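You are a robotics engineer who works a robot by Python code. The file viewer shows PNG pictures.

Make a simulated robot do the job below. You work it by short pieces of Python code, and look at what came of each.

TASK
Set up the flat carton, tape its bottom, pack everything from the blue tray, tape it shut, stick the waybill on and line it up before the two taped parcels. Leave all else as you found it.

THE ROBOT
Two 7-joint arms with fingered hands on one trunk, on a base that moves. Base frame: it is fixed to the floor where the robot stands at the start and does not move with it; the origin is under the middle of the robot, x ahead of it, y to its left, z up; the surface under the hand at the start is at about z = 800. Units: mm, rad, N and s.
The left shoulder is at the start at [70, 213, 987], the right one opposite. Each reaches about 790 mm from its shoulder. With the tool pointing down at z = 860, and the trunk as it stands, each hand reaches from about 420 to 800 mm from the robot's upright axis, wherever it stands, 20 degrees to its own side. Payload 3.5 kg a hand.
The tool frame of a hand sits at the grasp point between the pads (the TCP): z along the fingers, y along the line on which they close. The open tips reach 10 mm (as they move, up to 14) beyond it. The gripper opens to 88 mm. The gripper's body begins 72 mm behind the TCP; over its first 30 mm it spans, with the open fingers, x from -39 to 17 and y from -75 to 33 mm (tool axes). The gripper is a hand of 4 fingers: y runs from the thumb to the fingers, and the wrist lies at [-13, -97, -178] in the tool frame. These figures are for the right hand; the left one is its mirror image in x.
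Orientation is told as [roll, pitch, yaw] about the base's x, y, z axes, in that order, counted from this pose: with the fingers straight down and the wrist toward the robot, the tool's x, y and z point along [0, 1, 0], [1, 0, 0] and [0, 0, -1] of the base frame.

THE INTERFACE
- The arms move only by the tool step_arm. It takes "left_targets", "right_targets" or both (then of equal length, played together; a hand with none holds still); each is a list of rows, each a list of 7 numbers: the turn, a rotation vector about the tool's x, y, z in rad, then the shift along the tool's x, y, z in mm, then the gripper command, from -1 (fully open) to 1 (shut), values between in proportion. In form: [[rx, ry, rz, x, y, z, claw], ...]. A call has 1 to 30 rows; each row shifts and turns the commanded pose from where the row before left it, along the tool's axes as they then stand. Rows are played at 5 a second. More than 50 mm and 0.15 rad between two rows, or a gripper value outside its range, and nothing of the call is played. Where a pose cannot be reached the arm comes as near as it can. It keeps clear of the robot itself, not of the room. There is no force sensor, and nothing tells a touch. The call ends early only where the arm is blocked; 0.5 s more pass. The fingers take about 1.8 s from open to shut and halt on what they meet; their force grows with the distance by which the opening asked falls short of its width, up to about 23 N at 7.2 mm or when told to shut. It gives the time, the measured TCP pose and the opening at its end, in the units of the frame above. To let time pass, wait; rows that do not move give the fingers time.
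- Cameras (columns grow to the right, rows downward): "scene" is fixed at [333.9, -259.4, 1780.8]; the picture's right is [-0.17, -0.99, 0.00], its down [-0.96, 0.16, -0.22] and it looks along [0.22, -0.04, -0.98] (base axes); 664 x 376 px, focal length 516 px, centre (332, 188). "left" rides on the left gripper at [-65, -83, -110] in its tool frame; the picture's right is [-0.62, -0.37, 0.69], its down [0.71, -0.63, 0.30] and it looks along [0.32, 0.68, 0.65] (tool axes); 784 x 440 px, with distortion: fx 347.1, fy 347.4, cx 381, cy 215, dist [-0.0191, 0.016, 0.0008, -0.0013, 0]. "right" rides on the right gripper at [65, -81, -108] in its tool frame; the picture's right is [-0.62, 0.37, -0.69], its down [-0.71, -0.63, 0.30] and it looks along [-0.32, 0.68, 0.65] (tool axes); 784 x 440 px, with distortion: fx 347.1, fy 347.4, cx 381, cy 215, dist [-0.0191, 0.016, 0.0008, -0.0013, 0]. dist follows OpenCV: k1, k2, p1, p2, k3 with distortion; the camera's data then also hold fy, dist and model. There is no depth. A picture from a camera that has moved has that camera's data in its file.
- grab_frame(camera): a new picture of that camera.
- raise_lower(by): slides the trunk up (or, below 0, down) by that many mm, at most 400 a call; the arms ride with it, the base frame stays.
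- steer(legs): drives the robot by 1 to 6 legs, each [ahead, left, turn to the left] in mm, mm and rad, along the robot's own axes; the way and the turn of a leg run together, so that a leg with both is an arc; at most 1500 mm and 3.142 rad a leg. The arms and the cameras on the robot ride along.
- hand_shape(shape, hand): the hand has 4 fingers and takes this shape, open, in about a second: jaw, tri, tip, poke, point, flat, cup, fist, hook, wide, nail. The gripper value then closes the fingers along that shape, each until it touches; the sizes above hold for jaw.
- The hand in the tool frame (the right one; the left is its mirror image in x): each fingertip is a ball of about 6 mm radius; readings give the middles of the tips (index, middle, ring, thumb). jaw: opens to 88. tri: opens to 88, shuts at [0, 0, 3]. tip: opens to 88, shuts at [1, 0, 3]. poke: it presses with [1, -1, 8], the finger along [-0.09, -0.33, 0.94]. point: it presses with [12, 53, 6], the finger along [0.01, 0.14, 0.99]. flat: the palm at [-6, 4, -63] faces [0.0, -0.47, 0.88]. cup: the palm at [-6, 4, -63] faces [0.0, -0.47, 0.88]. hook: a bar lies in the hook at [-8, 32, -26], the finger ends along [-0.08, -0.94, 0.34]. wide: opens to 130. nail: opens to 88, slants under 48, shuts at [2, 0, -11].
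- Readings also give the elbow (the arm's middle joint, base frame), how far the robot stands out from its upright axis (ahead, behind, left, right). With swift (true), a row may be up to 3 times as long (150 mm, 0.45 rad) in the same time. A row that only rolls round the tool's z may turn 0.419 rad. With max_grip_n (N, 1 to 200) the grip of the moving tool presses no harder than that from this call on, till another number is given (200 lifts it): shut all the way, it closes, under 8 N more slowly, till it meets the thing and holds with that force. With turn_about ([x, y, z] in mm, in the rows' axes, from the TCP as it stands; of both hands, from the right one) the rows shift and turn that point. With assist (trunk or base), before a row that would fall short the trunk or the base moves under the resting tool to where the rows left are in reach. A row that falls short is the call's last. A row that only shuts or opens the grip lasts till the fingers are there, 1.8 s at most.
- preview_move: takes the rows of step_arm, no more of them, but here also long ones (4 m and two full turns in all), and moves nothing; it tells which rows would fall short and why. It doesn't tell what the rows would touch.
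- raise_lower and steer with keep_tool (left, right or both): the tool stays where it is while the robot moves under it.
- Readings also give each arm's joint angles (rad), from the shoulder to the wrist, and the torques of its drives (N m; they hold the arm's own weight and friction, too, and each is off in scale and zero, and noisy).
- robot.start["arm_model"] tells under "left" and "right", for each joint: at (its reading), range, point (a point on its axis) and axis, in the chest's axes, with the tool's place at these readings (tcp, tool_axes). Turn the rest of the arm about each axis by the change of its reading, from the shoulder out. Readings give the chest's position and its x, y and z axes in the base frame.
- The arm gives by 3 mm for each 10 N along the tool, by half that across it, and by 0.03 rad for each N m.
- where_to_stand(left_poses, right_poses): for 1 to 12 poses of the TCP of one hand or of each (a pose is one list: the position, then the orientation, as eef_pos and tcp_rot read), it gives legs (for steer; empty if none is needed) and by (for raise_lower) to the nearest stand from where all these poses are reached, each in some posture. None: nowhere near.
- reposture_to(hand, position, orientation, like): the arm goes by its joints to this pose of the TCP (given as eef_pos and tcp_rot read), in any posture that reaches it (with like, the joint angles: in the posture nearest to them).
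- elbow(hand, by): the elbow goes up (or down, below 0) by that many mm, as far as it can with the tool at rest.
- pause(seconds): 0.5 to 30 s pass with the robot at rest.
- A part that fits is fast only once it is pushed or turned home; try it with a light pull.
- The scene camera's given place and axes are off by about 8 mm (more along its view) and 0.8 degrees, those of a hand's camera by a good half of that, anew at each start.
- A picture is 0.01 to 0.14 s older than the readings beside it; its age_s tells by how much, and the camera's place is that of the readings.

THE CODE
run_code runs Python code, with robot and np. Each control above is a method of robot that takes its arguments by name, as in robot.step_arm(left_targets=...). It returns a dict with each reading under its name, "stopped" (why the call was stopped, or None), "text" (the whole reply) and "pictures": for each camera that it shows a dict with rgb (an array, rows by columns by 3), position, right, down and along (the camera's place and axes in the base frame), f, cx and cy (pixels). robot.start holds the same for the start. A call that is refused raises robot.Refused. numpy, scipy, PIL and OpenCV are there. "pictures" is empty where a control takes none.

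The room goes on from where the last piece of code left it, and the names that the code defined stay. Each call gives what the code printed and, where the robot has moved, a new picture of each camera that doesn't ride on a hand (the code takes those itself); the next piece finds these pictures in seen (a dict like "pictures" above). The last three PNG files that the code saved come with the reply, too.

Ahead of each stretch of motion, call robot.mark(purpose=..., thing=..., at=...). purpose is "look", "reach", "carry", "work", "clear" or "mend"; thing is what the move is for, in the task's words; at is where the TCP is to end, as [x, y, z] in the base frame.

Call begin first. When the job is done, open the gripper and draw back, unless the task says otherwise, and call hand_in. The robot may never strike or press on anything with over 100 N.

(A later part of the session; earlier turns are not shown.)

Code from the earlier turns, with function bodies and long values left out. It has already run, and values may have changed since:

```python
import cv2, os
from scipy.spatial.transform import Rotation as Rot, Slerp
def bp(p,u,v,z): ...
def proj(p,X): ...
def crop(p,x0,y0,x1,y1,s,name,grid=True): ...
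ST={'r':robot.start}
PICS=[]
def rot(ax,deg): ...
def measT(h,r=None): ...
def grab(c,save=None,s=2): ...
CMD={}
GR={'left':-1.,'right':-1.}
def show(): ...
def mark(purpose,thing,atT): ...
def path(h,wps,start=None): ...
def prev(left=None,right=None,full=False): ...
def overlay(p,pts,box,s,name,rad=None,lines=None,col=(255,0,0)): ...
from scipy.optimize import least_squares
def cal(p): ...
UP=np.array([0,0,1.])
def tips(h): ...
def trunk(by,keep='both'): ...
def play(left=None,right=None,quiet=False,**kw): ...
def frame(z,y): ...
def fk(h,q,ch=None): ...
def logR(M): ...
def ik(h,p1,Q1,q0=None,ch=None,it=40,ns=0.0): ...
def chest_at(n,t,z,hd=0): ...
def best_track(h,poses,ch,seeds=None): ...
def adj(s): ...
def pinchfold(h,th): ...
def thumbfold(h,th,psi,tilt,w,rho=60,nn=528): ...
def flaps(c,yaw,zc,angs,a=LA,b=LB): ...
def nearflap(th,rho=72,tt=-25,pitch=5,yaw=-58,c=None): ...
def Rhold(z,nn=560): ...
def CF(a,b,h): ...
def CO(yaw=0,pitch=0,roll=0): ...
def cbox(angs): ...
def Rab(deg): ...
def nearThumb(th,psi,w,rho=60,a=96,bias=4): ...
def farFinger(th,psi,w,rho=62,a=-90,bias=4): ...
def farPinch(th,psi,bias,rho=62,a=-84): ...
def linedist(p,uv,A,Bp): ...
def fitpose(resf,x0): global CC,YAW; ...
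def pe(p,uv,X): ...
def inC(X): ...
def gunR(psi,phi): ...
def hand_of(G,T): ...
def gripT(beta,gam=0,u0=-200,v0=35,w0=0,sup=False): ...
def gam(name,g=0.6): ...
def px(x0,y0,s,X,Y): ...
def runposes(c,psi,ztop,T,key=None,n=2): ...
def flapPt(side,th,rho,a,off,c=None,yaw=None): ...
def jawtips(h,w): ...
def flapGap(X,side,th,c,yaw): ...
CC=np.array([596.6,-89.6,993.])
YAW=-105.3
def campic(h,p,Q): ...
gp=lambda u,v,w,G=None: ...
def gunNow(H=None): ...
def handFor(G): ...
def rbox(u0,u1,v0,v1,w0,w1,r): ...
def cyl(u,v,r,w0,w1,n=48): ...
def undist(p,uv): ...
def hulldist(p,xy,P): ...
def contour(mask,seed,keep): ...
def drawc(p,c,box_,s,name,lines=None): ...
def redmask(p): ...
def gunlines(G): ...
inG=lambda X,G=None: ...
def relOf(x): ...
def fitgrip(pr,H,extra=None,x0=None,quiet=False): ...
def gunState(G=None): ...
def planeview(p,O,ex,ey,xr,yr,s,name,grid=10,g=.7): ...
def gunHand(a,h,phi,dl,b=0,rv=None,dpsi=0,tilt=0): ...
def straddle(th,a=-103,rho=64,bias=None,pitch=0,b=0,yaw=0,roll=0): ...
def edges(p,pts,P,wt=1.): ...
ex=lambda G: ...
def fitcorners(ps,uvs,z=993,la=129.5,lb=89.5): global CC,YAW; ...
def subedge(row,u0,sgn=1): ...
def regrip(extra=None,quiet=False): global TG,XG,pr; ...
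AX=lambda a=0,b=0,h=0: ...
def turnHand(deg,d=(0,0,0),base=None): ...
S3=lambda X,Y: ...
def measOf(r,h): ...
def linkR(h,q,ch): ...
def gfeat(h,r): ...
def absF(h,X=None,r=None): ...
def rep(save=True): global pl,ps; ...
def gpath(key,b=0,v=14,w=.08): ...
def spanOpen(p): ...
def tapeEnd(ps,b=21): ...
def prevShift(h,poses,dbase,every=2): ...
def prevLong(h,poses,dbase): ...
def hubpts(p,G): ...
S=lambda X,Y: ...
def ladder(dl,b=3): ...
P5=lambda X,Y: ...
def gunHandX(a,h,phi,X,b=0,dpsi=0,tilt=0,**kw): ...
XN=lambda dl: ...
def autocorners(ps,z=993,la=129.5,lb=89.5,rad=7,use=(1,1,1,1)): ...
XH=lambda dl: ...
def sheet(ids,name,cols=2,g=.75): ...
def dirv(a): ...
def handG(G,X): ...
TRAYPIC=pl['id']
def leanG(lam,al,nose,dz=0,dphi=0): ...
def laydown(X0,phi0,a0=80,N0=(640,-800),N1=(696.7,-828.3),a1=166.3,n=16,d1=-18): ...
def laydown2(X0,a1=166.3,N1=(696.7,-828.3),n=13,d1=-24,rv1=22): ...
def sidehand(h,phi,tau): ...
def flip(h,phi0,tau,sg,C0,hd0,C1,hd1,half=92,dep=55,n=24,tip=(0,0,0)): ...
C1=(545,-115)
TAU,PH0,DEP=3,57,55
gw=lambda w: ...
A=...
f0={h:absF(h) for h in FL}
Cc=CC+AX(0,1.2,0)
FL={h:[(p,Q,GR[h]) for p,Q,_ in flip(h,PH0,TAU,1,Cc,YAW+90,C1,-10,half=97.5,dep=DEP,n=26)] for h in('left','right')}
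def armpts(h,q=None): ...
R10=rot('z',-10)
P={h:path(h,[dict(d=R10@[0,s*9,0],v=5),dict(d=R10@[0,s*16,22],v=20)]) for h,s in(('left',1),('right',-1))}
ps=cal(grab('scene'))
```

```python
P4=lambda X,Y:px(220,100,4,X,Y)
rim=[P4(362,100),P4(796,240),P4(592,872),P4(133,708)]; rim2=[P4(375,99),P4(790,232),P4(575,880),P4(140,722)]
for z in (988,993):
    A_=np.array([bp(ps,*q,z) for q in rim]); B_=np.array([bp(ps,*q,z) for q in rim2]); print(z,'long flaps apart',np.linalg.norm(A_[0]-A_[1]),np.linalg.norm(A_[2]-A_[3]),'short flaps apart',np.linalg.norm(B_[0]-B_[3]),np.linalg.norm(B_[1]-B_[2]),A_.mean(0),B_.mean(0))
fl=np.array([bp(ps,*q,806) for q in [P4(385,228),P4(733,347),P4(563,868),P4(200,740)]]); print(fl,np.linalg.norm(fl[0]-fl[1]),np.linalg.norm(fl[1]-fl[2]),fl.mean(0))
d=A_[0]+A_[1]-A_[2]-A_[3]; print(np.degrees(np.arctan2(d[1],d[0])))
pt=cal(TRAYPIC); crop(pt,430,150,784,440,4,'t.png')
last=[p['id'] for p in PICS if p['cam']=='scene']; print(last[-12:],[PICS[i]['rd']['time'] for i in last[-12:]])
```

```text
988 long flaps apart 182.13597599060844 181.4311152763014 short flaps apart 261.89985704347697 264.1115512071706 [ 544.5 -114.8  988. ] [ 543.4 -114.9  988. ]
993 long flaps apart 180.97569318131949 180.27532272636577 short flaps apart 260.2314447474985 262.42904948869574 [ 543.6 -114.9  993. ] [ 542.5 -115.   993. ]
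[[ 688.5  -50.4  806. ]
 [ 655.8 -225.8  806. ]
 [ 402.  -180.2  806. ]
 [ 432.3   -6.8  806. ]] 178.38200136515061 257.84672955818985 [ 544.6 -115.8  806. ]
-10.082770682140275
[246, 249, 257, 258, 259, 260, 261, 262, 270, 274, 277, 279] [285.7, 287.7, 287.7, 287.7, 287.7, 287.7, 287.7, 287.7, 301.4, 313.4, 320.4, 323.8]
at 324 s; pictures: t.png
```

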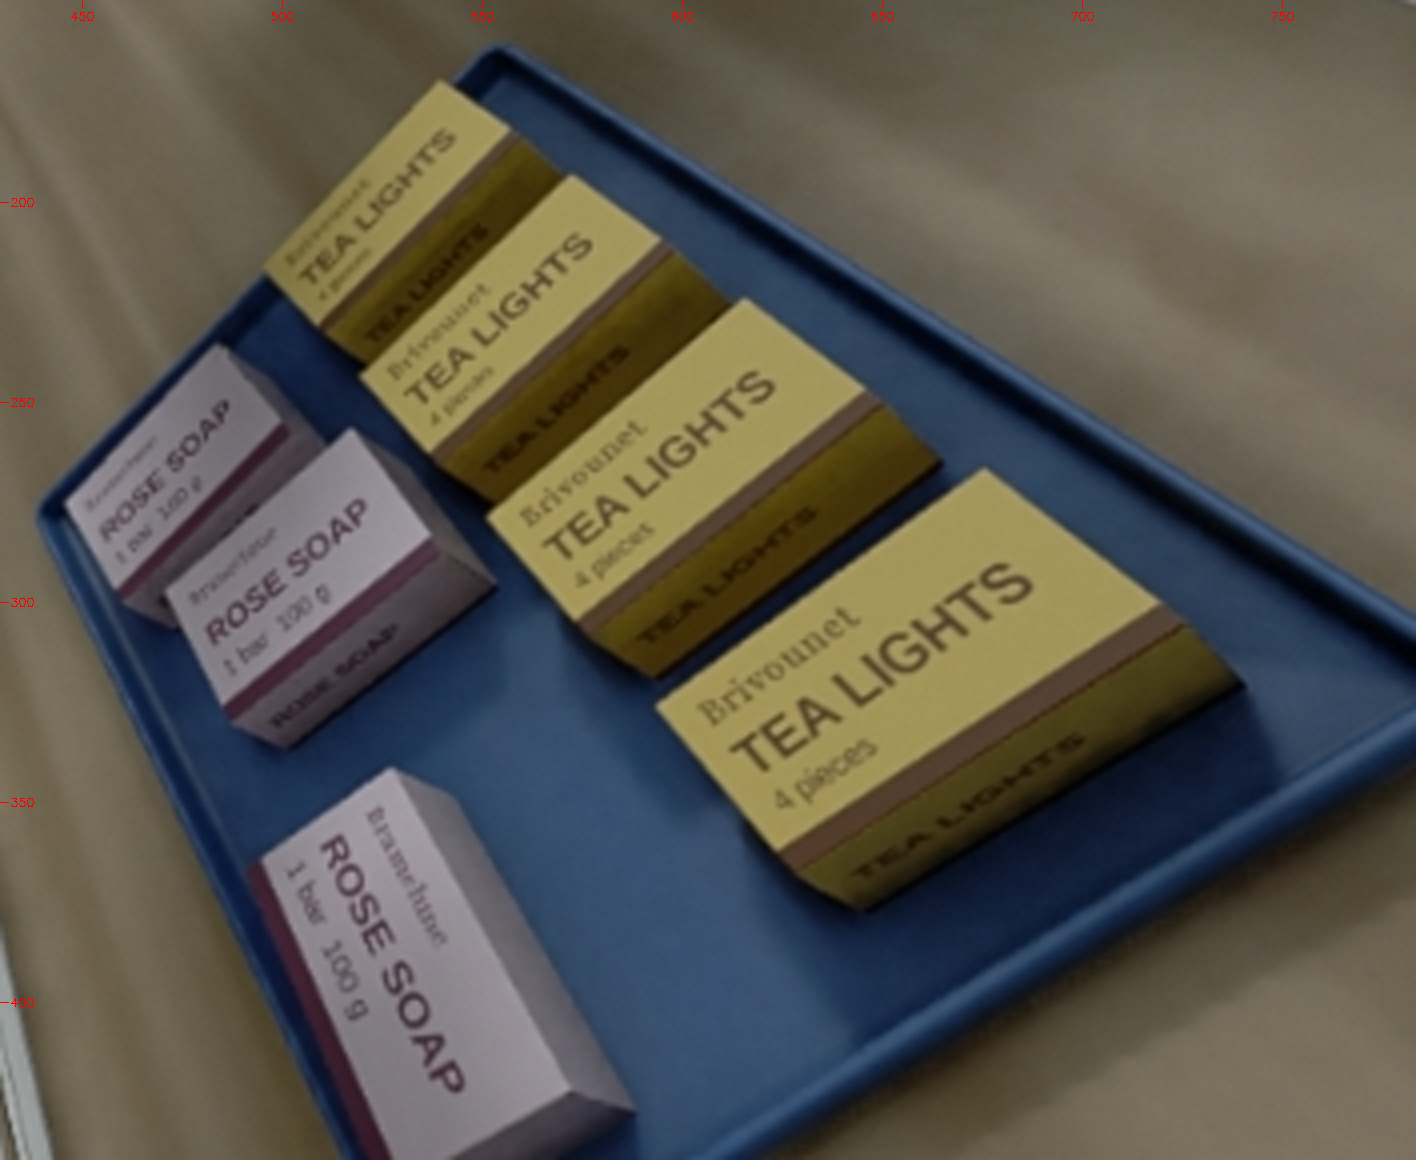

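```python
Q4=lambda X,Y:px(430,150,4,X,Y)
def boxpt(c,yaw,dims,s,z0=803): return np.array([*c,z0])+rot('z',yaw)@np.array([s[0]*dims[0]/2,s[1]*dims[1]/2,s[2]*dims[2]])
OBS={'T1':[((1,-1,1),(655,706)),((-1,-1,1),(985,467)),((-1,1,1),(1183,622)),((1,1,1),(797,873)),((-1,1,0),(1245,685)),((1,1,0),(862,910))],
'T2':[((1,-1,1),(487,515)),((-1,-1,1),(745,297)),((-1,1,1),(882,402)),((1,1,1),(587,637)),((-1,1,0),(942,465)),((1,1,0),(652,678))],
'T3':[((1,-1,1),(360,375)),((-1,-1,1),(572,174)),((-1,1,1),(675,250)),((1,1,1),(440,465))],
'T4':[((1,-1,1),(264,268)),((-1,-1,1),(443,80)),((-1,1,1),(521,135)),((1,1,1),(325,335))],
'S2':[((1,-1,1),(165,590)),((-1,-1,1),(352,428)),((-1,1,1),(440,550)),((1,1,1),(228,718)),((-1,1,0),(497,587)),((1,1,0),(285,748))],
'S3':[((1,-1,1),(66,510)),((-1,-1,1),(218,343)),((-1,1,1),(290,430)),((1,1,1),(120,598))],
'S1':[((-1,-1,1),(247,872)),((-1,1,1),(392,767)),((1,1,1),(572,1093)),((1,1,0),(636,1113)),((-1,1,0),(450,795))]}
I0={'T1':(528,-393,0),'T2':(528,-457,0),'T3':(528,-521,0),'T4':(528,-588,0),'S2':(623,-514,0),'S3':(638,-575,0),'S1':(656,-409,90)}
ks=list(OBS)
def f(x):
    r=[]
    for i,k in enumerate(ks):
        dims=x[:3] if k[0]=='T' else x[3:6]; c=x[6+3*i:9+3*i]
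        r+=[proj(pt,np.array([boxpt(c[:2],c[2],dims,s)]))[0]-np.array(Q4(*uv)) for s,uv in OBS[k]]
    return np.concatenate(r)
s=least_squares(f,np.concatenate([[83,40,32,75,50,28]]+[I0[k] for k in ks])); DIM={'T':s.x[:3],'S':s.x[3:6]}; print(DIM,np.abs(s.fun).max())
IT={k:s.x[6+3*i:9+3*i] for i,k in enumerate(ks)}; print(IT)
def itemlines(k,c=None,z0=803):
    c=IT[k] if c is None else c; d=DIM[k[0]]; return [[boxpt(c[:2],c[2],d,(a,b,1),z0) for a,b in[(1,1),(1,-1),(-1,-1),(-1,1),(1,1)]]]
overlay(cal(258),None,(445,160,630,330),6,'s.png',lines=sum([itemlines(k) for k in ks],[]))
overlay(cal(274),None,(445,160,630,330),6,'s1.png',lines=sum([itemlines(k) for k in ks],[]))
```

```text
{'T': array([81.8, 41.4, 34.4]), 'S': array([80. , 50.2, 28.4])} 1.1788408211822912
{'T1': array([ 523. , -393.8,   -0.6]), 'T2': array([ 524.8, -458.1,    0.1]), 'T3': array([ 526.2, -521.8,    1.5]), 'T4': array([ 527.8, -585.5,    2.6]), 'S2': array([ 621.2, -509.8,   -1.8]), 'S3': array([ 637.9, -572. ,    4. ]), 'S1': array([ 654. , -405.6,   87.4])}
at 324 s; pictures: s.png, s1.png
```

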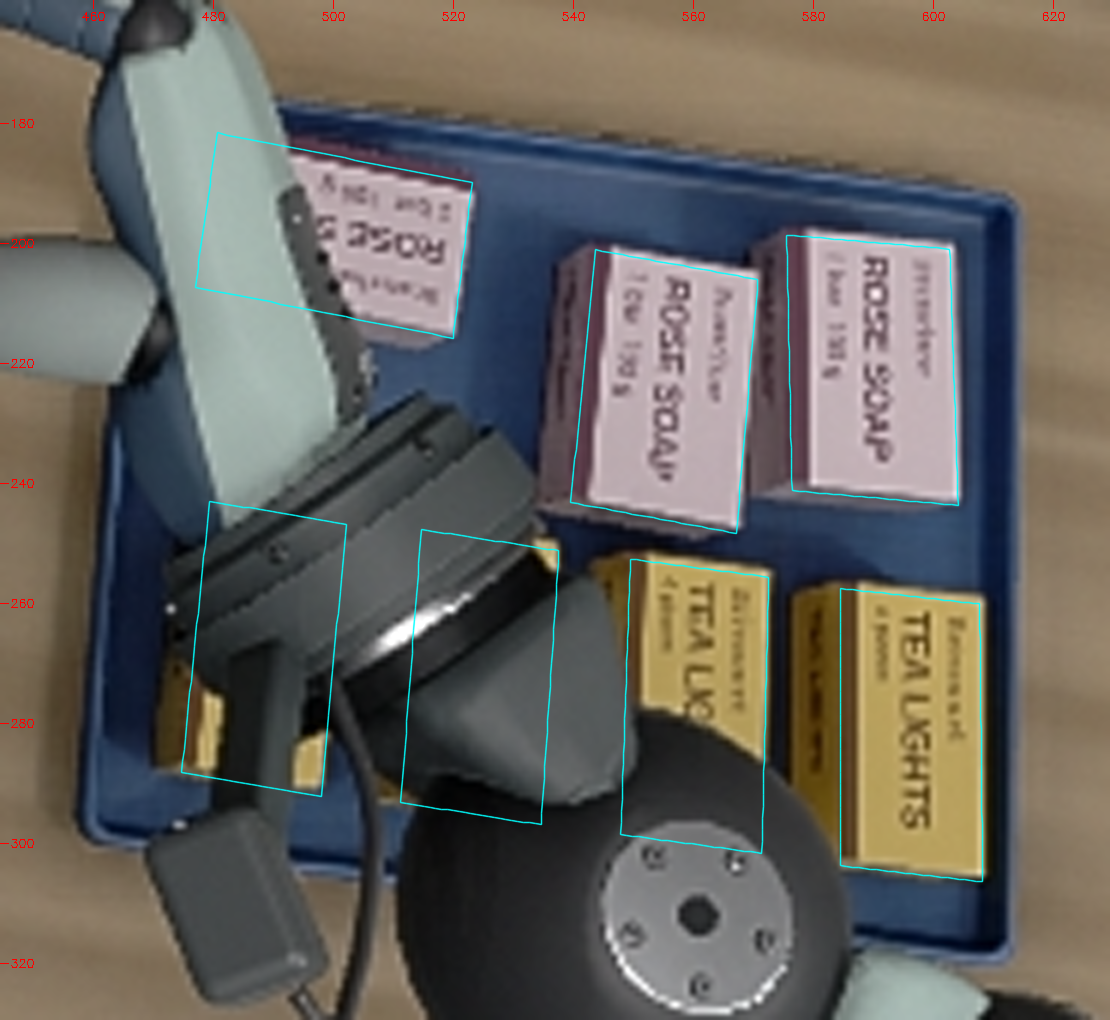

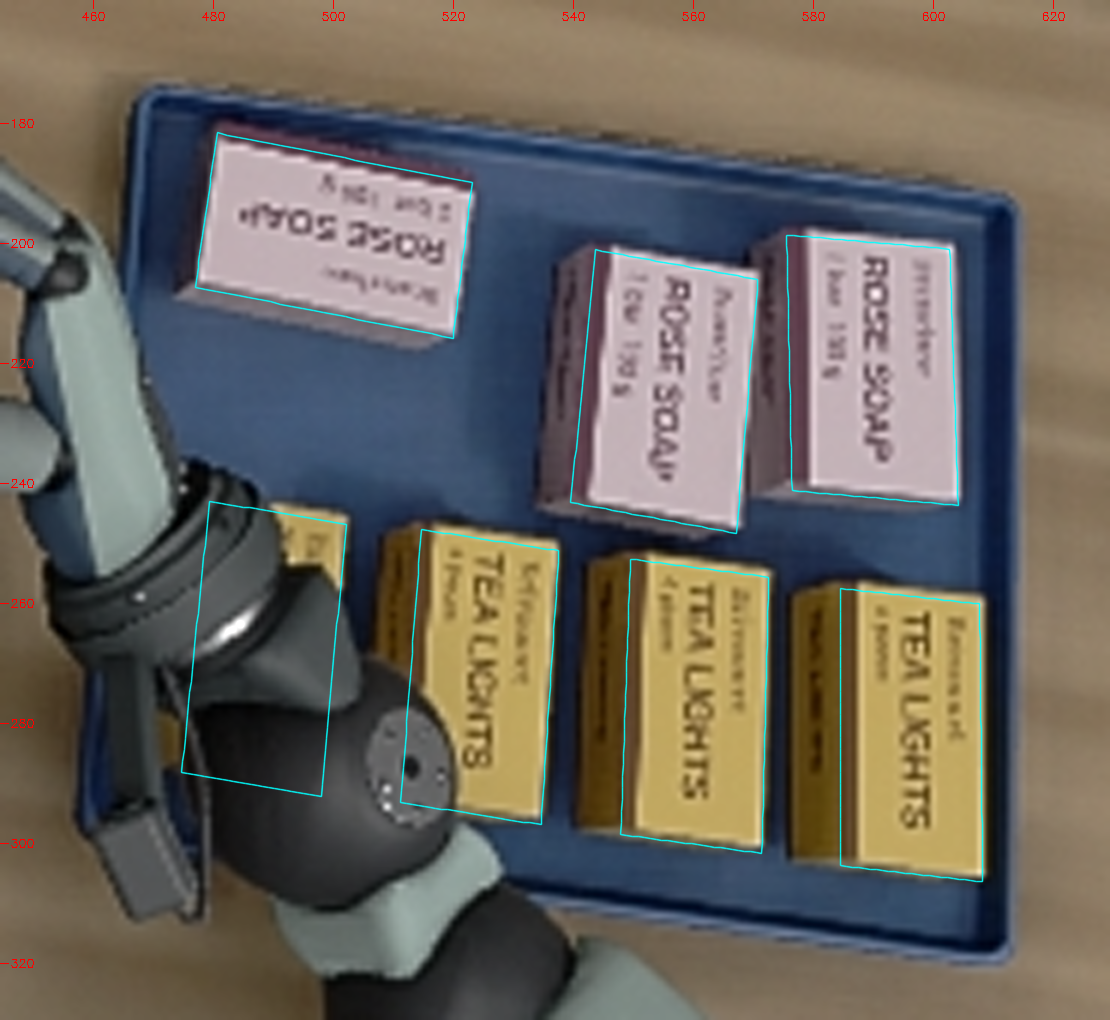

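```python
CC=np.array([544.5,-115.2,897.]); YAW=-100.1
def HO(yaw,tau=0,rho=0):
    """hand down, y at heading yaw; tau: wrist brought over the TCP; rho: top leans to tool -x"""
    y=dirv(yaw); Q=frame(-UP,y); return Q@rot('y',rho)@rot('x',tau)
Qt=HO(0,15,20); print(Qt@np.array([-13,-97,-178]),Qt@np.array([65,-82,-109]))
def handballs(h,p,Q,w,q=None,ch=None):
    m=1 if h=='right' else -1; B=[((65,-82,-109),20),((45,-82,-125),10),((-11,-72,-132),35),((-13,-97,-178),35),((0,-w/2-6,2),7),((0,-w/2-8,-30),10),((0,-45,-65),16)]
    B+=[((x,w/2+6,2),6.5) for x in(5,-9,-23)]+[((x,30+.27*w,-35),8) for x in(8,-10,-28)]+[((x,23,-72),10) for x in(7,-10,-29)]+[((x,-62,-95),14) for x in(3,-25)]
    out=[(p+Q@(np.array(c,float)*[m,1,1]),r) for c,r in B]
    if q is not None:
        P_=fk(h,q,ch)[2]; out+=[(P_[4],39)]+[(P_[4]+(P_[3]-P_[4])*s,44) for s in(.25,.5,.75)]
    return out
def wallclear(B,top=93,la=129,lb=89):
    best=(999,None)
    for i,(c,r) in enumerate(B):
        a,b,hh=inC(c); dz=max(0,hh-top)
        for nm,d in(('near',np.hypot(a+la+1.5,max(0,abs(b)-lb))),('far',np.hypot(a-la-1.5,max(0,abs(b)-lb))),('left',np.hypot(b+lb+1.5,max(0,abs(a)-la))),('right',np.hypot(b-lb-1.5,max(0,abs(a)-la)))):
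            v=np.hypot(d,dz)-r-1.5
            if v<best[0]: best=(round(float(v),1),nm,i)
    return best
HD=YAW+90
PLAN=[('T1',-47,42,806,15,0,-12),('T2',13,42,803,6,0,-12),('T3',73,42,806,0,0,-12),('S1',0,-44,803,8,20,6),('S3',69,-44,806,0,20,6),('T4',5,40,840,6,0,-12),('S2',68,40,840.5,0,0,-12)]
def placepose(k,a,b,z0,tau,rho,xo):
    Q=HO(HD,tau,rho); zc=DIM[k[0]][2]*.55+2.5; p=CF(a,b+xo,0); p[2]=z0+zc; return p,Q
for cz in (1180,1270):
  ch=chest_at(64,-143,cz)
  for e in PLAN:
    p,Q=placepose(*e); P=[(p+[0,0,dz],Q,1) for dz in(210,140,70,0)]; o=best_track('right',P,ch)
    print(cz,e[0],wallclear(handballs('right',p,Q,DIM[e[0][0]][1]+8)),None if o is None else (wallclear(handballs('right',p,Q,50,o[0][-1],ch)[-4:]),round(o[2],2),o[3],np.round(o[0][-1],1)))
```

```text
[-47.6 -79.6 180.7] [-51.   17.8 141.1]
1180 T1 (11.0, 'near', 0) ((67.0, 'near', 0), np.float64(0.32), (3, 2), array([ 1.8, -0.1,  0.9,  1.7,  1. ,  0.2,  0.4]))
1180 T2 (13.0, 'right', 2) ((64.6, 'near', 0), np.float64(0.33), (3, 2), array([ 1.8, -0.1,  0.9,  1.6,  1. ,  0.3,  0.3]))
1180 T3 (4.7, 'far', 12) ((58.9, 'right', 0), np.float64(0.33), (3, 2), array([ 1.7, -0.1,  0.9,  1.4,  1. ,  0.4,  0.1]))
1180 S1 (10.7, 'left', 0) ((42.6, 'right', 0), np.float64(0.41), (3, 2), array([1.7, 0. , 0.9, 1.6, 0.7, 0.5, 0.3]))
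1180 S3 (6.3, 'far', 12) ((33.8, 'right', 0), np.float64(0.41), (3, 2), array([1.6, 0. , 0.9, 1.4, 0.7, 0.5, 0.1]))
1180 T4 (16.0, 'right', 2) ((92.6, 'near', 0), np.float64(0.32), (3, 2), array([ 1.9, -0.1,  0.9,  1.7,  1. ,  0.3,  0.4]))
1180 S2 (7.3, 'far', 12) ((86.9, 'right', 0), np.float64(0.33), (0, 2), array([ 1.8, -0.1,  0.9,  1.5,  1. ,  0.3,  0.2]))
1270 T1 (11.0, 'near', 0) ((71.8, 'near', 0), np.float64(0.32), (2, 2), array([ 1.5, -0.1,  0.9,  1.5,  1. ,  0.4,  0.2]))
1270 T2 (13.0, 'right', 2) ((66.1, 'right', 0), np.float64(0.33), (3, 2), array([ 1.5, -0.1,  0.9,  1.3,  0.9,  0.5,  0.1]))
1270 T3 (4.7, 'far', 12) ((57.6, 'right', 0), np.float64(0.32), (3, 2), array([ 1.4, -0.1,  0.9,  1.2,  0.8,  0.5, -0.1]))
1270 S1 (10.7, 'left', 0) ((39.3, 'right', 0), np.float64(0.36), (3, 2), array([ 1.4, -0. ,  0.8,  1.4,  0.5,  0.5,  0.1]))
1270 S3 (6.3, 'far', 12) ((28.1, 'right', 0), np.float64(0.38), (3, 2), array([ 1.4, -0. ,  0.9,  1.2,  0.5,  0.6, -0.1]))
1270 T4 (16.0, 'right', 2) ((99.5, 'near', 0), np.float64(0.32), (2, 2), array([ 1.6, -0.1,  0.9,  1.5,  1. ,  0.5,  0.2]))
1270 S2 (7.3, 'far', 12) ((87.9, 'right', 0), np.float64(0.33), (3, 2), array([ 1.5, -0.1,  0.9,  1.3,  0.9,  0.5,  0. ]))
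at 324 s; pictures: none, as the robot has not moved
```

```python
mark('reach','first tea-light box in the tray',[540,-585,825]); trunk(130,keep=None)
ps=cal(grab('scene')); 
def edgefit(p,k,c0,z0=803):
    """fit top outline of item k to the colour mask in picture p"""
    im=cv2.GaussianBlur(p['rgb'],(0,0),.6).astype(float); hsv=cv2.cvtColor(p['rgb'],cv2.COLOR_RGB2HSV)
    return im
overlay(ps,None,(445,160,630,330),6,'s.png',lines=sum([itemlines(k) for k in ks],[]))
```

```text
left [ 567.3    5.7 1008.7] rpy [ 92.   33.  173.5] w 28.8 jaw elb [ 411.6  169.8 1215.2]  err [0. 0. 0.] [0. 0. 0.]
right [ 524.2 -237.9 1006.4] rpy [-91.8  32.6 166.6] w 30.4 jaw elb [ 334.5 -565.9 1178.6]  err [0. 0. 0.] [0. 0. 0.]
t 326.1 base [60.68, -139.109, -0.003] chest z 1214.8 stopped None
at 326 s; pictures: scene, s.png
```

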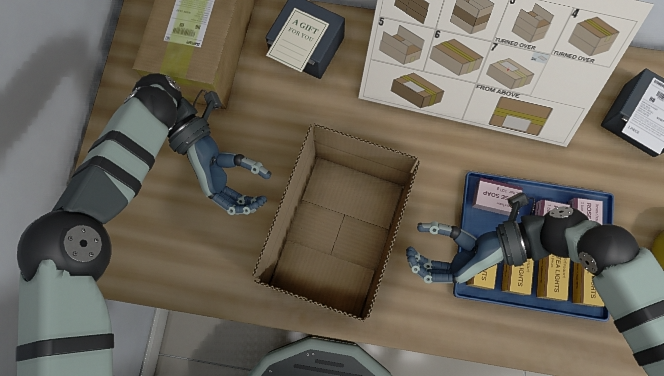

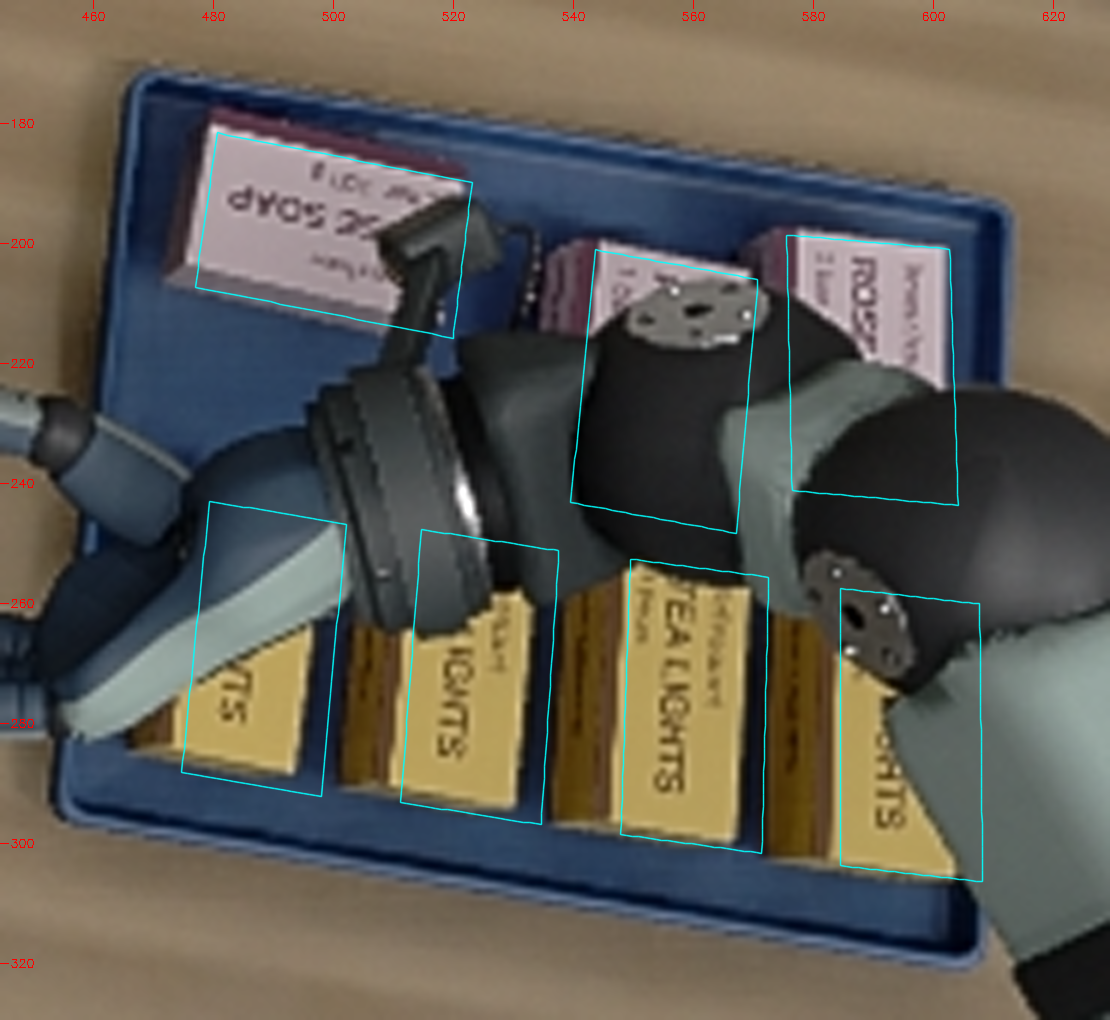

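```python
P6=lambda X,Y:px(445,160,6,X,Y)
A_=np.array([bp(cal(274),*P6(*q),810)[:2] for q in[(140,88),(1020,200),(1010,960),(78,838)]]); B_=np.array([bp(ps,*P6(*q),810)[:2] for q in[(133,70),(1013,203),(980,968),(55,818)]])
c=A_.mean(0); s=least_squares(lambda x:((A_-c)@rot('z',x[2])[:2,:2].T+c+x[:2]-B_).ravel(),[0,0,0]); print('tray shift',s.x,np.abs(s.fun).max())
IT={k:np.array([*(rot('z',s.x[2])[:2,:2]@(v[:2]-c)+c+s.x[:2]+[.5,-.5]),v[2]+s.x[2]]) for k,v in IT.items()}; print(IT)
PLAN=[('T4',-47,42,806,15,0,-12),('T3',13,42,803,6,0,-12),('T2',72,42,806,0,0,-12),('S1',0,-44,803,8,20,6),('S3',68,-44,806,0,20,6),('T1',5,40,840,6,0,-12),('S2',68,40,840.5,0,0,-12)]
def zc(k,rho): return DIM[k[0]][2]*.55+2.5+(2 if rho else 0)
def pickpose(e,dy=0):
    k,a,b,z0,tau,rho,xo=e; c=IT[k]; yaw=c[2]-90; x=dirv(yaw+90); return np.array([*c[:2],803+zc(k,rho)])-xo*x+dy*dirv(yaw),HO(yaw,tau,rho)
def placepose(e):
    k,a,b,z0,tau,rho,xo=e; p=CF(a,b+xo,0); p[2]=z0+zc(k,rho)+1.; return p,HO(HD,tau,rho)
p,Q=pickpose(PLAN[0])
PR=path('right',[dict(p=p+[0,0,75],R=Q,g=gw(55),v=40,w=.14)])
pL=CF(-150,-185,85); PL=path('left',[dict(p=pL,R=HO(-55),g=gw(30),n=len(PR))]); print(len(PR),len(PL)); r=prev(PL,PR)
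for h,P in(('left',PL),('right',PR)): print(h,min(wallclear(handballs(h,a,b,50))[0] for a,b,_ in P))
```

```text
tray shift [ 1.3  5.3 -1.5] 1.425731887059328
{'T1': array([ 527.3, -387.4,   -2.1]), 'T2': array([ 527.4, -451.7,   -1.4]), 'T3': array([ 527.2, -515.5,   -0. ]), 'T4': array([ 527.1, -579.1,    1.1]), 'S2': array([ 622.5, -506. ,   -3.3]), 'S3': array([ 637.5, -568.6,    2.5]), 'S1': array([ 658. , -402.6,   85.9])}
13 21
left hand would fall short: row 12, 13, 14, 15, 16, 17, 18, 19, 20, 21 (row 12: joint 3, 7 at its end (1 is at the shoulder); short by 8.0 mm and 0.14 rad; another posture of the arm reaches the last pose; with assist the robot looks for a place from which the rows are in reach)
left fingertips at the last pose, as now bent (base frame): [[437.0, -72.0, 978.0], [451.0, -68.0, 978.0], [464.0, -64.0, 981.0], [430.0, -29.0, 978.0]]
right fingertips at the last pose, as now bent (base frame): [[319.0, -743.0, 893.0], [305.0, -739.0, 893.0], [292.0, -736.0, 896.0], [327.0, -703.0, 904.0]]
left 21.6
right 50.9
at 326 s; pictures: scene
```

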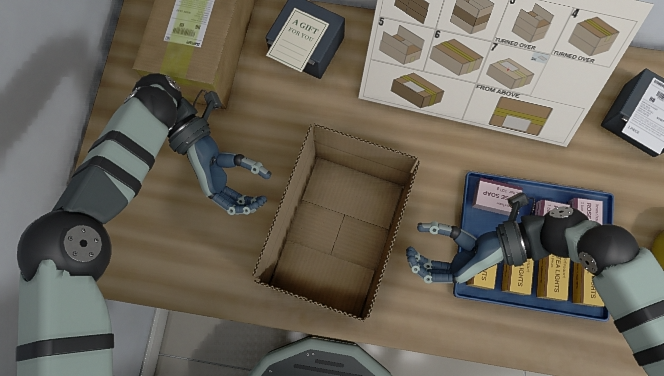

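```python
PL=path('left',[dict(p=CF(-50,-150,105),R=R10@sidehand('left',165,-15),v=40,w=.145),dict(p=pL,R=HO(-55),g=gw(30),v=40,w=.145)])
PR=path('right',[dict(p=p+[0,0,75],R=Q,g=gw(55),n=len(PL))]); print(len(PL)); r=prev(PL,PR); print(min(wallclear(handballs('left',a,b,30))[0] for a,b,_ in PL))
if 'every row is in reach' in r['text']:
    mark('reach','first tea-light box in the tray',p); play(PL,PR); pl=cal(grab('left','l.png')); pr=cal(grab('right')); overlay(pr,None,(0,0,784,440),2,'r.png',lines=sum([itemlines(k) for k in ks],[])); print(armpts('right'),ST['r']['right_joint angles'])
```

```text
26
every row is in reach
left fingertips at the last pose, as now bent (base frame): [[437.0, -72.0, 978.0], [451.0, -68.0, 978.0], [464.0, -64.0, 981.0], [430.0, -29.0, 978.0]]
right fingertips at the last pose, as now bent (base frame): [[319.0, -743.0, 893.0], [306.0, -739.0, 893.0], [292.0, -736.0, 896.0], [327.0, -703.0, 904.0]]
25.1
left [429.7  94.5 981.2] rpy [  0.   -0.1 -55. ] w 28.8 jaw elb [ 193.9  351.5 1295.3]  err [ 0.4  1.2 -0.8] [-0.1 -0.1  0. ]
right [ 538.6 -581.   901.2] rpy [  0.1  15.1 -89.2] w 54.5 jaw elb [ 352.9 -528.5 1313.7]  err [-0.5 -2.1  1.8] [ 0.1 -0.1 -0.4]
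t 331.7 base [60.68, -139.109, -0.003] chest z 1214.2 stopped None
{'elb': array([ 352.1, -527.6, 1311. ]), 'j5': array([ 516. , -499.3, 1161.7]), 'j6': array([ 524.1, -533.4, 1098.4]), 'j7': array([ 524.6, -553.7, 1047.4]), 'cam': array([ 601.9, -528.6, 1028.5])} [2.101, 0.66, 0.29, 1.546, 0.913, -0.152, 0.728]
at 332 s; pictures: scene, l.png, r.png
```

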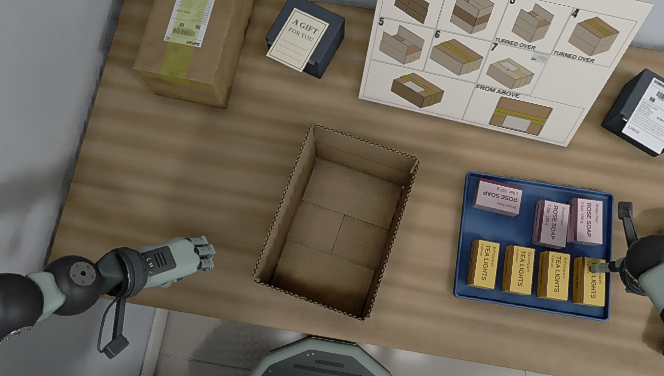

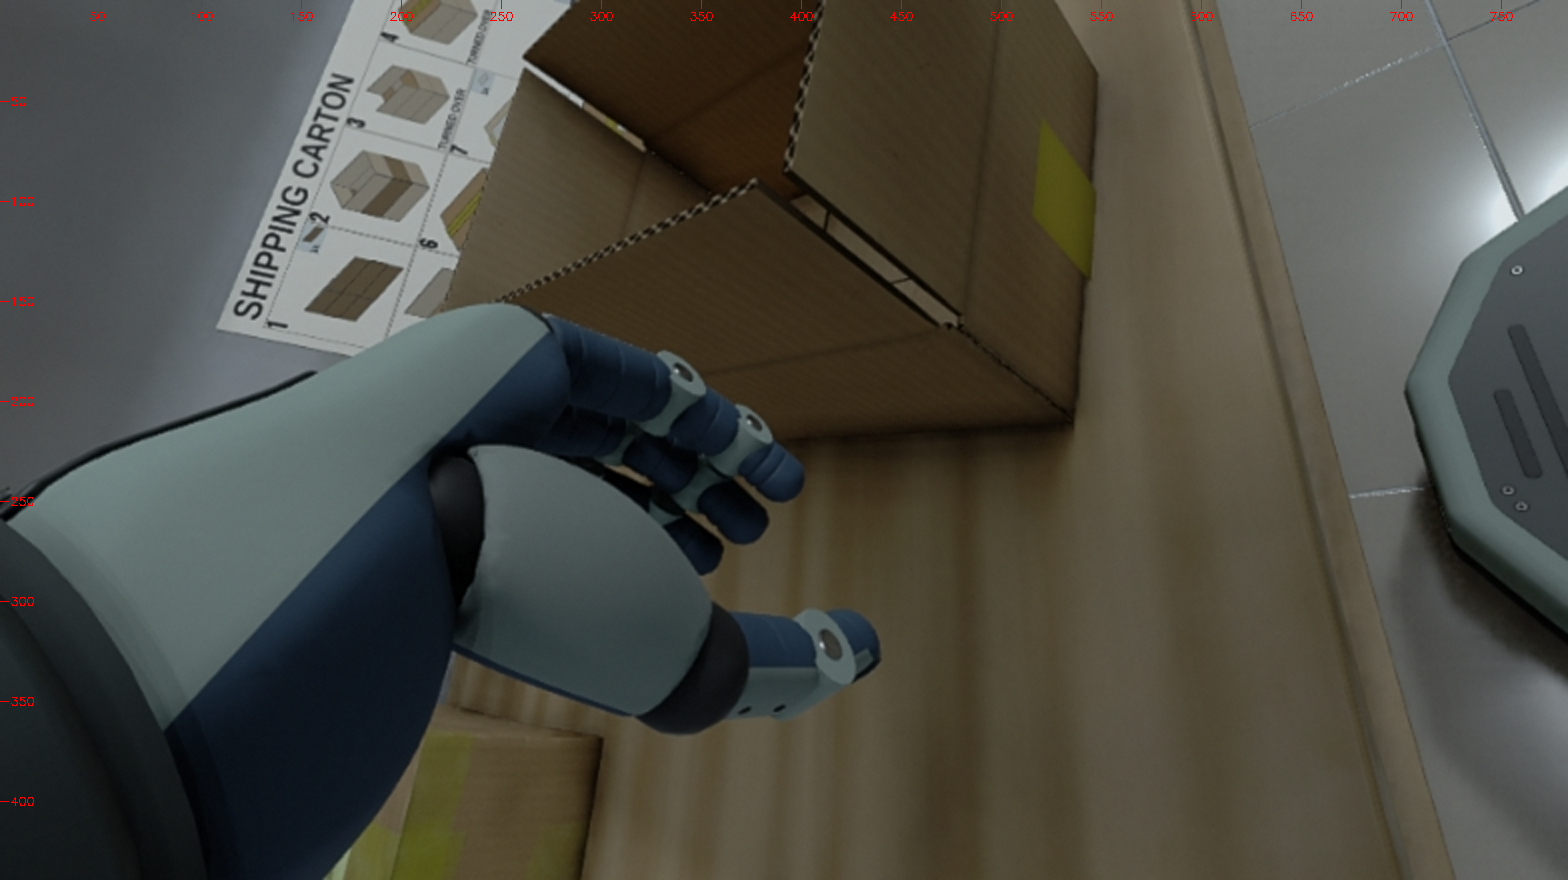

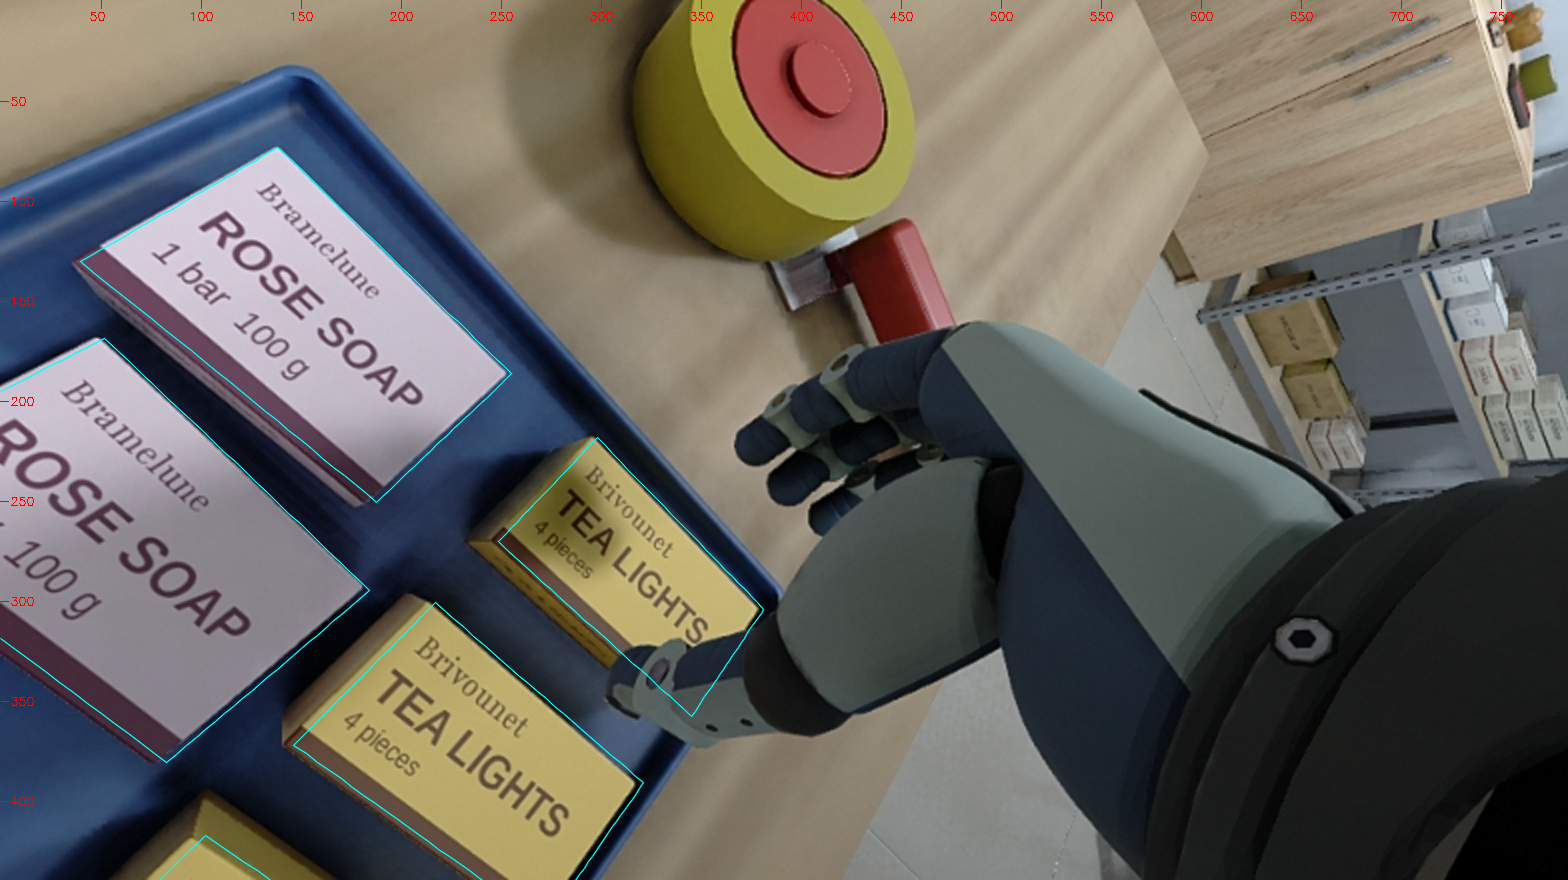

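```python
from scipy.spatial.transform import Slerp
def bez(pts,n):
    pts=np.array(pts,float); out=[]
    for s in np.linspace(0,1,200):
        q=pts
        while len(q)>1: q=q[:-1]*(1-s)+q[1:]*s
        out.append(q[0])
    out=np.array(out); L=np.r_[0,np.cumsum(np.linalg.norm(np.diff(out,axis=0),axis=1))]
    return out,L
def arc(p0,Q0,g0,ctrl,p1,Q1,g1,v=44,r0=.1,r1=.9,w=.14):
    c,L=bez([p0]+list(ctrl)+[p1],0); ang=np.linalg.norm(Rot.from_matrix(Q0.T@Q1).as_rotvec()); n=int(np.ceil(max(L[-1]/v,ang/w/(r1-r0)))); sl=Slerp([0,1],Rot.from_matrix([Q0,Q1])); out=[]
    for s in np.linspace(0,1,n+1)[1:]:
        k=float(np.clip((s-r0)/(r1-r0),0,1)); out.append((np.array([np.interp(s*L[-1],L,c[:,i]) for i in range(3)]),sl(k).as_matrix(),g0+(g1-g0)*k))
    return out
def carry(e,ztop=1030):
    p,Q=CMD['right']; p1,Q1=placepose(e); up=path('right',[dict(d=(0,0,20),v=20),dict(d=(0,0,30),v=30)]); a=np.array([*p1[:2],ztop])
    return up+arc(up[-1][0],Q,1,[[p[0],p[1],1060],[a[0],a[1]-90,1075]],a,Q1,1,r0=.05,r1=.95)
def itemclear(P,e):
    k=e[0]; return min(wallclear(handballs('right',a,b,DIM[k[0]][1])+[(a+b@np.array([e[6]+x,0,8]),24) for x in(-22,0,22)]) for a,b,_ in P)
def pick(e,dy=0):
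    p,Q=pickpose(e,dy); mark('reach',{'T':'tea lights','S':'soap'}[e[0][0]]+' in the tray',p)
    play(right=path('right',[dict(p=p+[0,0,22],R=Q,v=35),dict(p=p,v=11)]),quiet=True); play(right=path('right',[dict(g=1,n=1)]),quiet=True,max_grip_n=12)
    print(e[0],'at',measT('right')[0]-p,'w',ST['r']['right_grip_width'],ST['r']['right_fingertips']); return abs(ST['r']['right_grip_width']-DIM[e[0][0]][1])<8
e=PLAN[0]
if pick(e):
    P=carry(e); print(len(P),itemclear(P,e)); r=prev(right=P)
    if 'every row is in reach' in r['text']:
        mark('carry','tea lights into the carton',placepose(e)[0]); play(right=P); pr=cal(grab('right')); print(armpts('right'),ST['r']['right_joint angles'])
        RIM=[[CF(129,-89,h),CF(129,89,h),CF(-129,89,h),CF(-129,-89,h),CF(129,-89,h)] for h in(93,-91)]; overlay(pr,None,(0,0,784,440),1.5,'r.png',lines=RIM)
        p1,Q1=placepose(e); q=np.array(ST['r']['right_joint angles']); D=path('right',[dict(p=p1,v=30)]); print(prev(right=D)['text'][:0])
        for a,b,_ in D: q,_,_=ik('right',a,b,q); print(wallclear(handballs('right',a,b,48,q)),end=' ')
```

```text
T4 at [-0.   1.1  1.8] w 37.6 [[3.7, 23.9, 3.0], [-9.7, 24.1, 3.4], [-22.7, 23.0, 0.3], [0.4, -26.9, 1.7]]
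15 (16.3, 'right', 18)
every row is in reach
right fingertips at the last pose, as now bent (base frame): [[443.0, -296.0, 1023.0], [436.0, -309.0, 1023.0], [429.0, -321.0, 1026.0], [398.0, -276.0, 1037.0]]
left [429.9  95.  981.5] rpy [  0.   -0.1 -55. ] w 28.8 jaw elb [ 195.7  353.4 1293.1]  err [ 0.6  1.7 -0.5] [-0.1 -0.1  0. ]
right [ 495.  -136.5 1030.9] rpy [  0.1  14.8 -10. ] w 37.4 jaw elb [ 341.9 -313.8 1423.8]  err [2.  0.  0.9] [ 0.1 -0.2  0.1]
t 338.8 base [60.68, -139.109, -0.003] chest z 1215.3 stopped None
{'elb': array([ 343.5, -309.9, 1421.1]), 'j5': array([ 401.5, -141. , 1286.8]), 'j6': array([ 442.4, -140.2, 1227.2]), 'j7': array([ 463. , -143.8, 1176.3]), 'cam': array([ 453.1,  -63.2, 1157. ])} [2.405, -0.056, 0.915, 1.93, 0.857, -0.227, 0.494]
every row is in reach
right fingertips at the last pose, as now bent (base frame): [[444.0, -297.0, 822.0], [437.0, -309.0, 822.0], [431.0, -322.0, 824.0], [400.0, -278.0, 835.0]]

(29.5, 'right', 9) (23.4, 'right', 12) (23.0, 'right', 12) (20.0, 'right', 15) (18.0, 'near', 0) (11.0, 'near', 0) (11.0, 'near', 0)
at 339 s; pictures: scene, r.png
```

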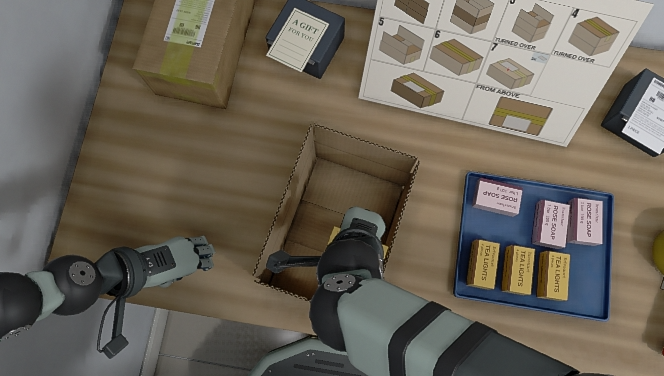

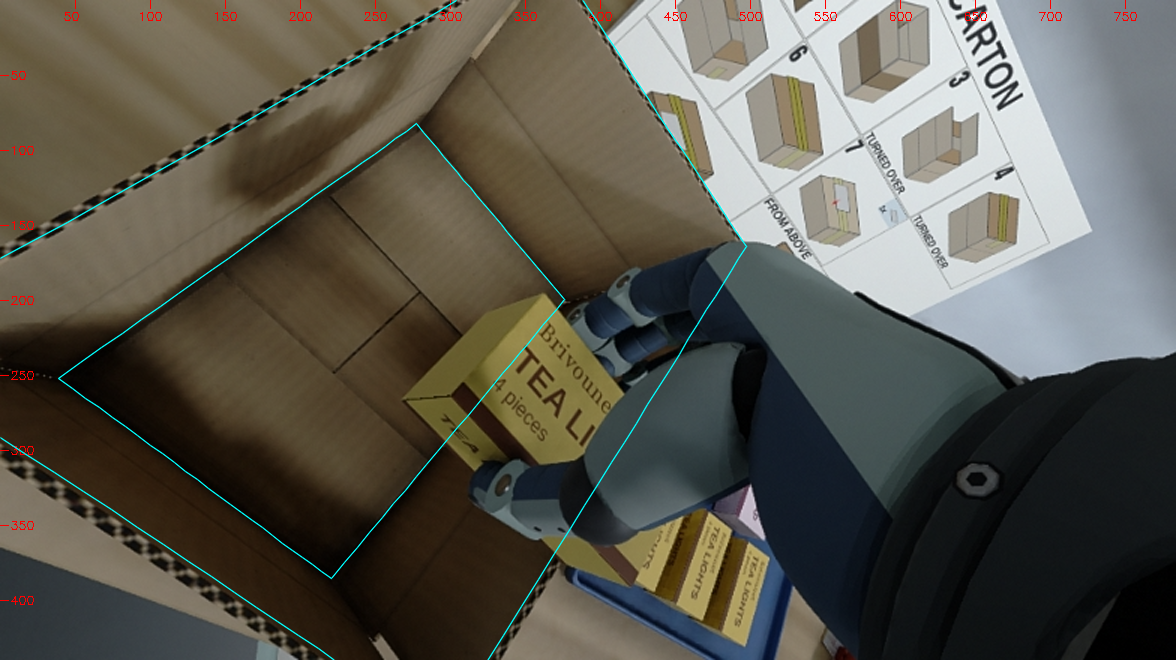

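```python
def fitheld(pr,k,obs,e):
    p,Q=measT('right'); d=DIM[k[0]]
    def pts(x,S): 
        Rm=rot('z',HD)@Rot.from_rotvec(np.radians(x[3:])).as_matrix(); return p+rot('z',HD)@x[:3]+np.array([[s[0]*d[1]/2,s[1]*d[0]/2,s[2]*d[2]/2] for s in S])@Rm.T
    s=least_squares(lambda x:np.r_[(proj(pr,pts(x,[o[0] for o in obs]))-np.array([o[1] for o in obs])).ravel(),x[0]*.5,x[5]*.3],np.array([0,e[6],-4,0,0,0.]))
    allc=pts(s.x,[(a,b,c) for a in(-1,1) for b in(-1,1) for c in(-1,1)]); print('held',s.x,'res',np.abs(s.fun).max().round(1),'lowest below TCP',(p[2]-allc[:,2].min()).round(1)); return p[2]-allc[:,2].min()
Q15=lambda X,Y:px(0,0,1.5,X,Y)
low=fitheld(pr,'T4',[((1,1,1),Q15(545,294)),((-1,1,1),Q15(462,381)),((-1,1,-1),Q15(403,400)),((1,1,-1),Q15(485,312))],e)
def place(e,low=None,wrel=7):
    p1,Q1=placepose(e)
    if low: p1[2]=max(p1[2],e[3]+low-1.5)
    f0=absF('right'); play(right=path('right',[dict(p=p1+[0,0,70],R=Q1,v=38),dict(p=p1+[0,0,14],v=22),dict(p=p1,v=7)]),quiet=True); print('placed err',measT('right')[0]-p1,'dF',absF('right')-f0)
    mark('clear','let go in the carton',p1+[0,0,200]); play(right=path('right',[dict(g=gw(DIM[e[0][0]][1]+wrel),n=1)]),quiet=True)
place(e,low); pr=cal(grab('right','r.png')); show()
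```

```text
held [  1.1 -14.  -11.6   1.7   8.8  -3.6] res 2.3 lowest below TCP 32.8
placed err [-0.1  0.7  3.9] dF [-0.9 -0.2  2.3]
left [429.2  94.3 980.2] rpy [  0.   -0.1 -55. ] w 28.8 jaw elb [ 195.7  353.4 1293.1]  err [-0.   1.1 -1.8] [-0.1 -0.1  0. ]
right [ 493.2 -136.   841.7] rpy [  0.1  14.7 -10. ] w 48.7 jaw elb [ 410.6 -274.2 1284.8]  err [0.2 0.5 4.4] [ 0.  -0.3  0. ]
t 342.4 base [60.775, -139.076, -0.003] chest z 1215.3 stopped None
at 342 s; pictures: scene, r.png
```

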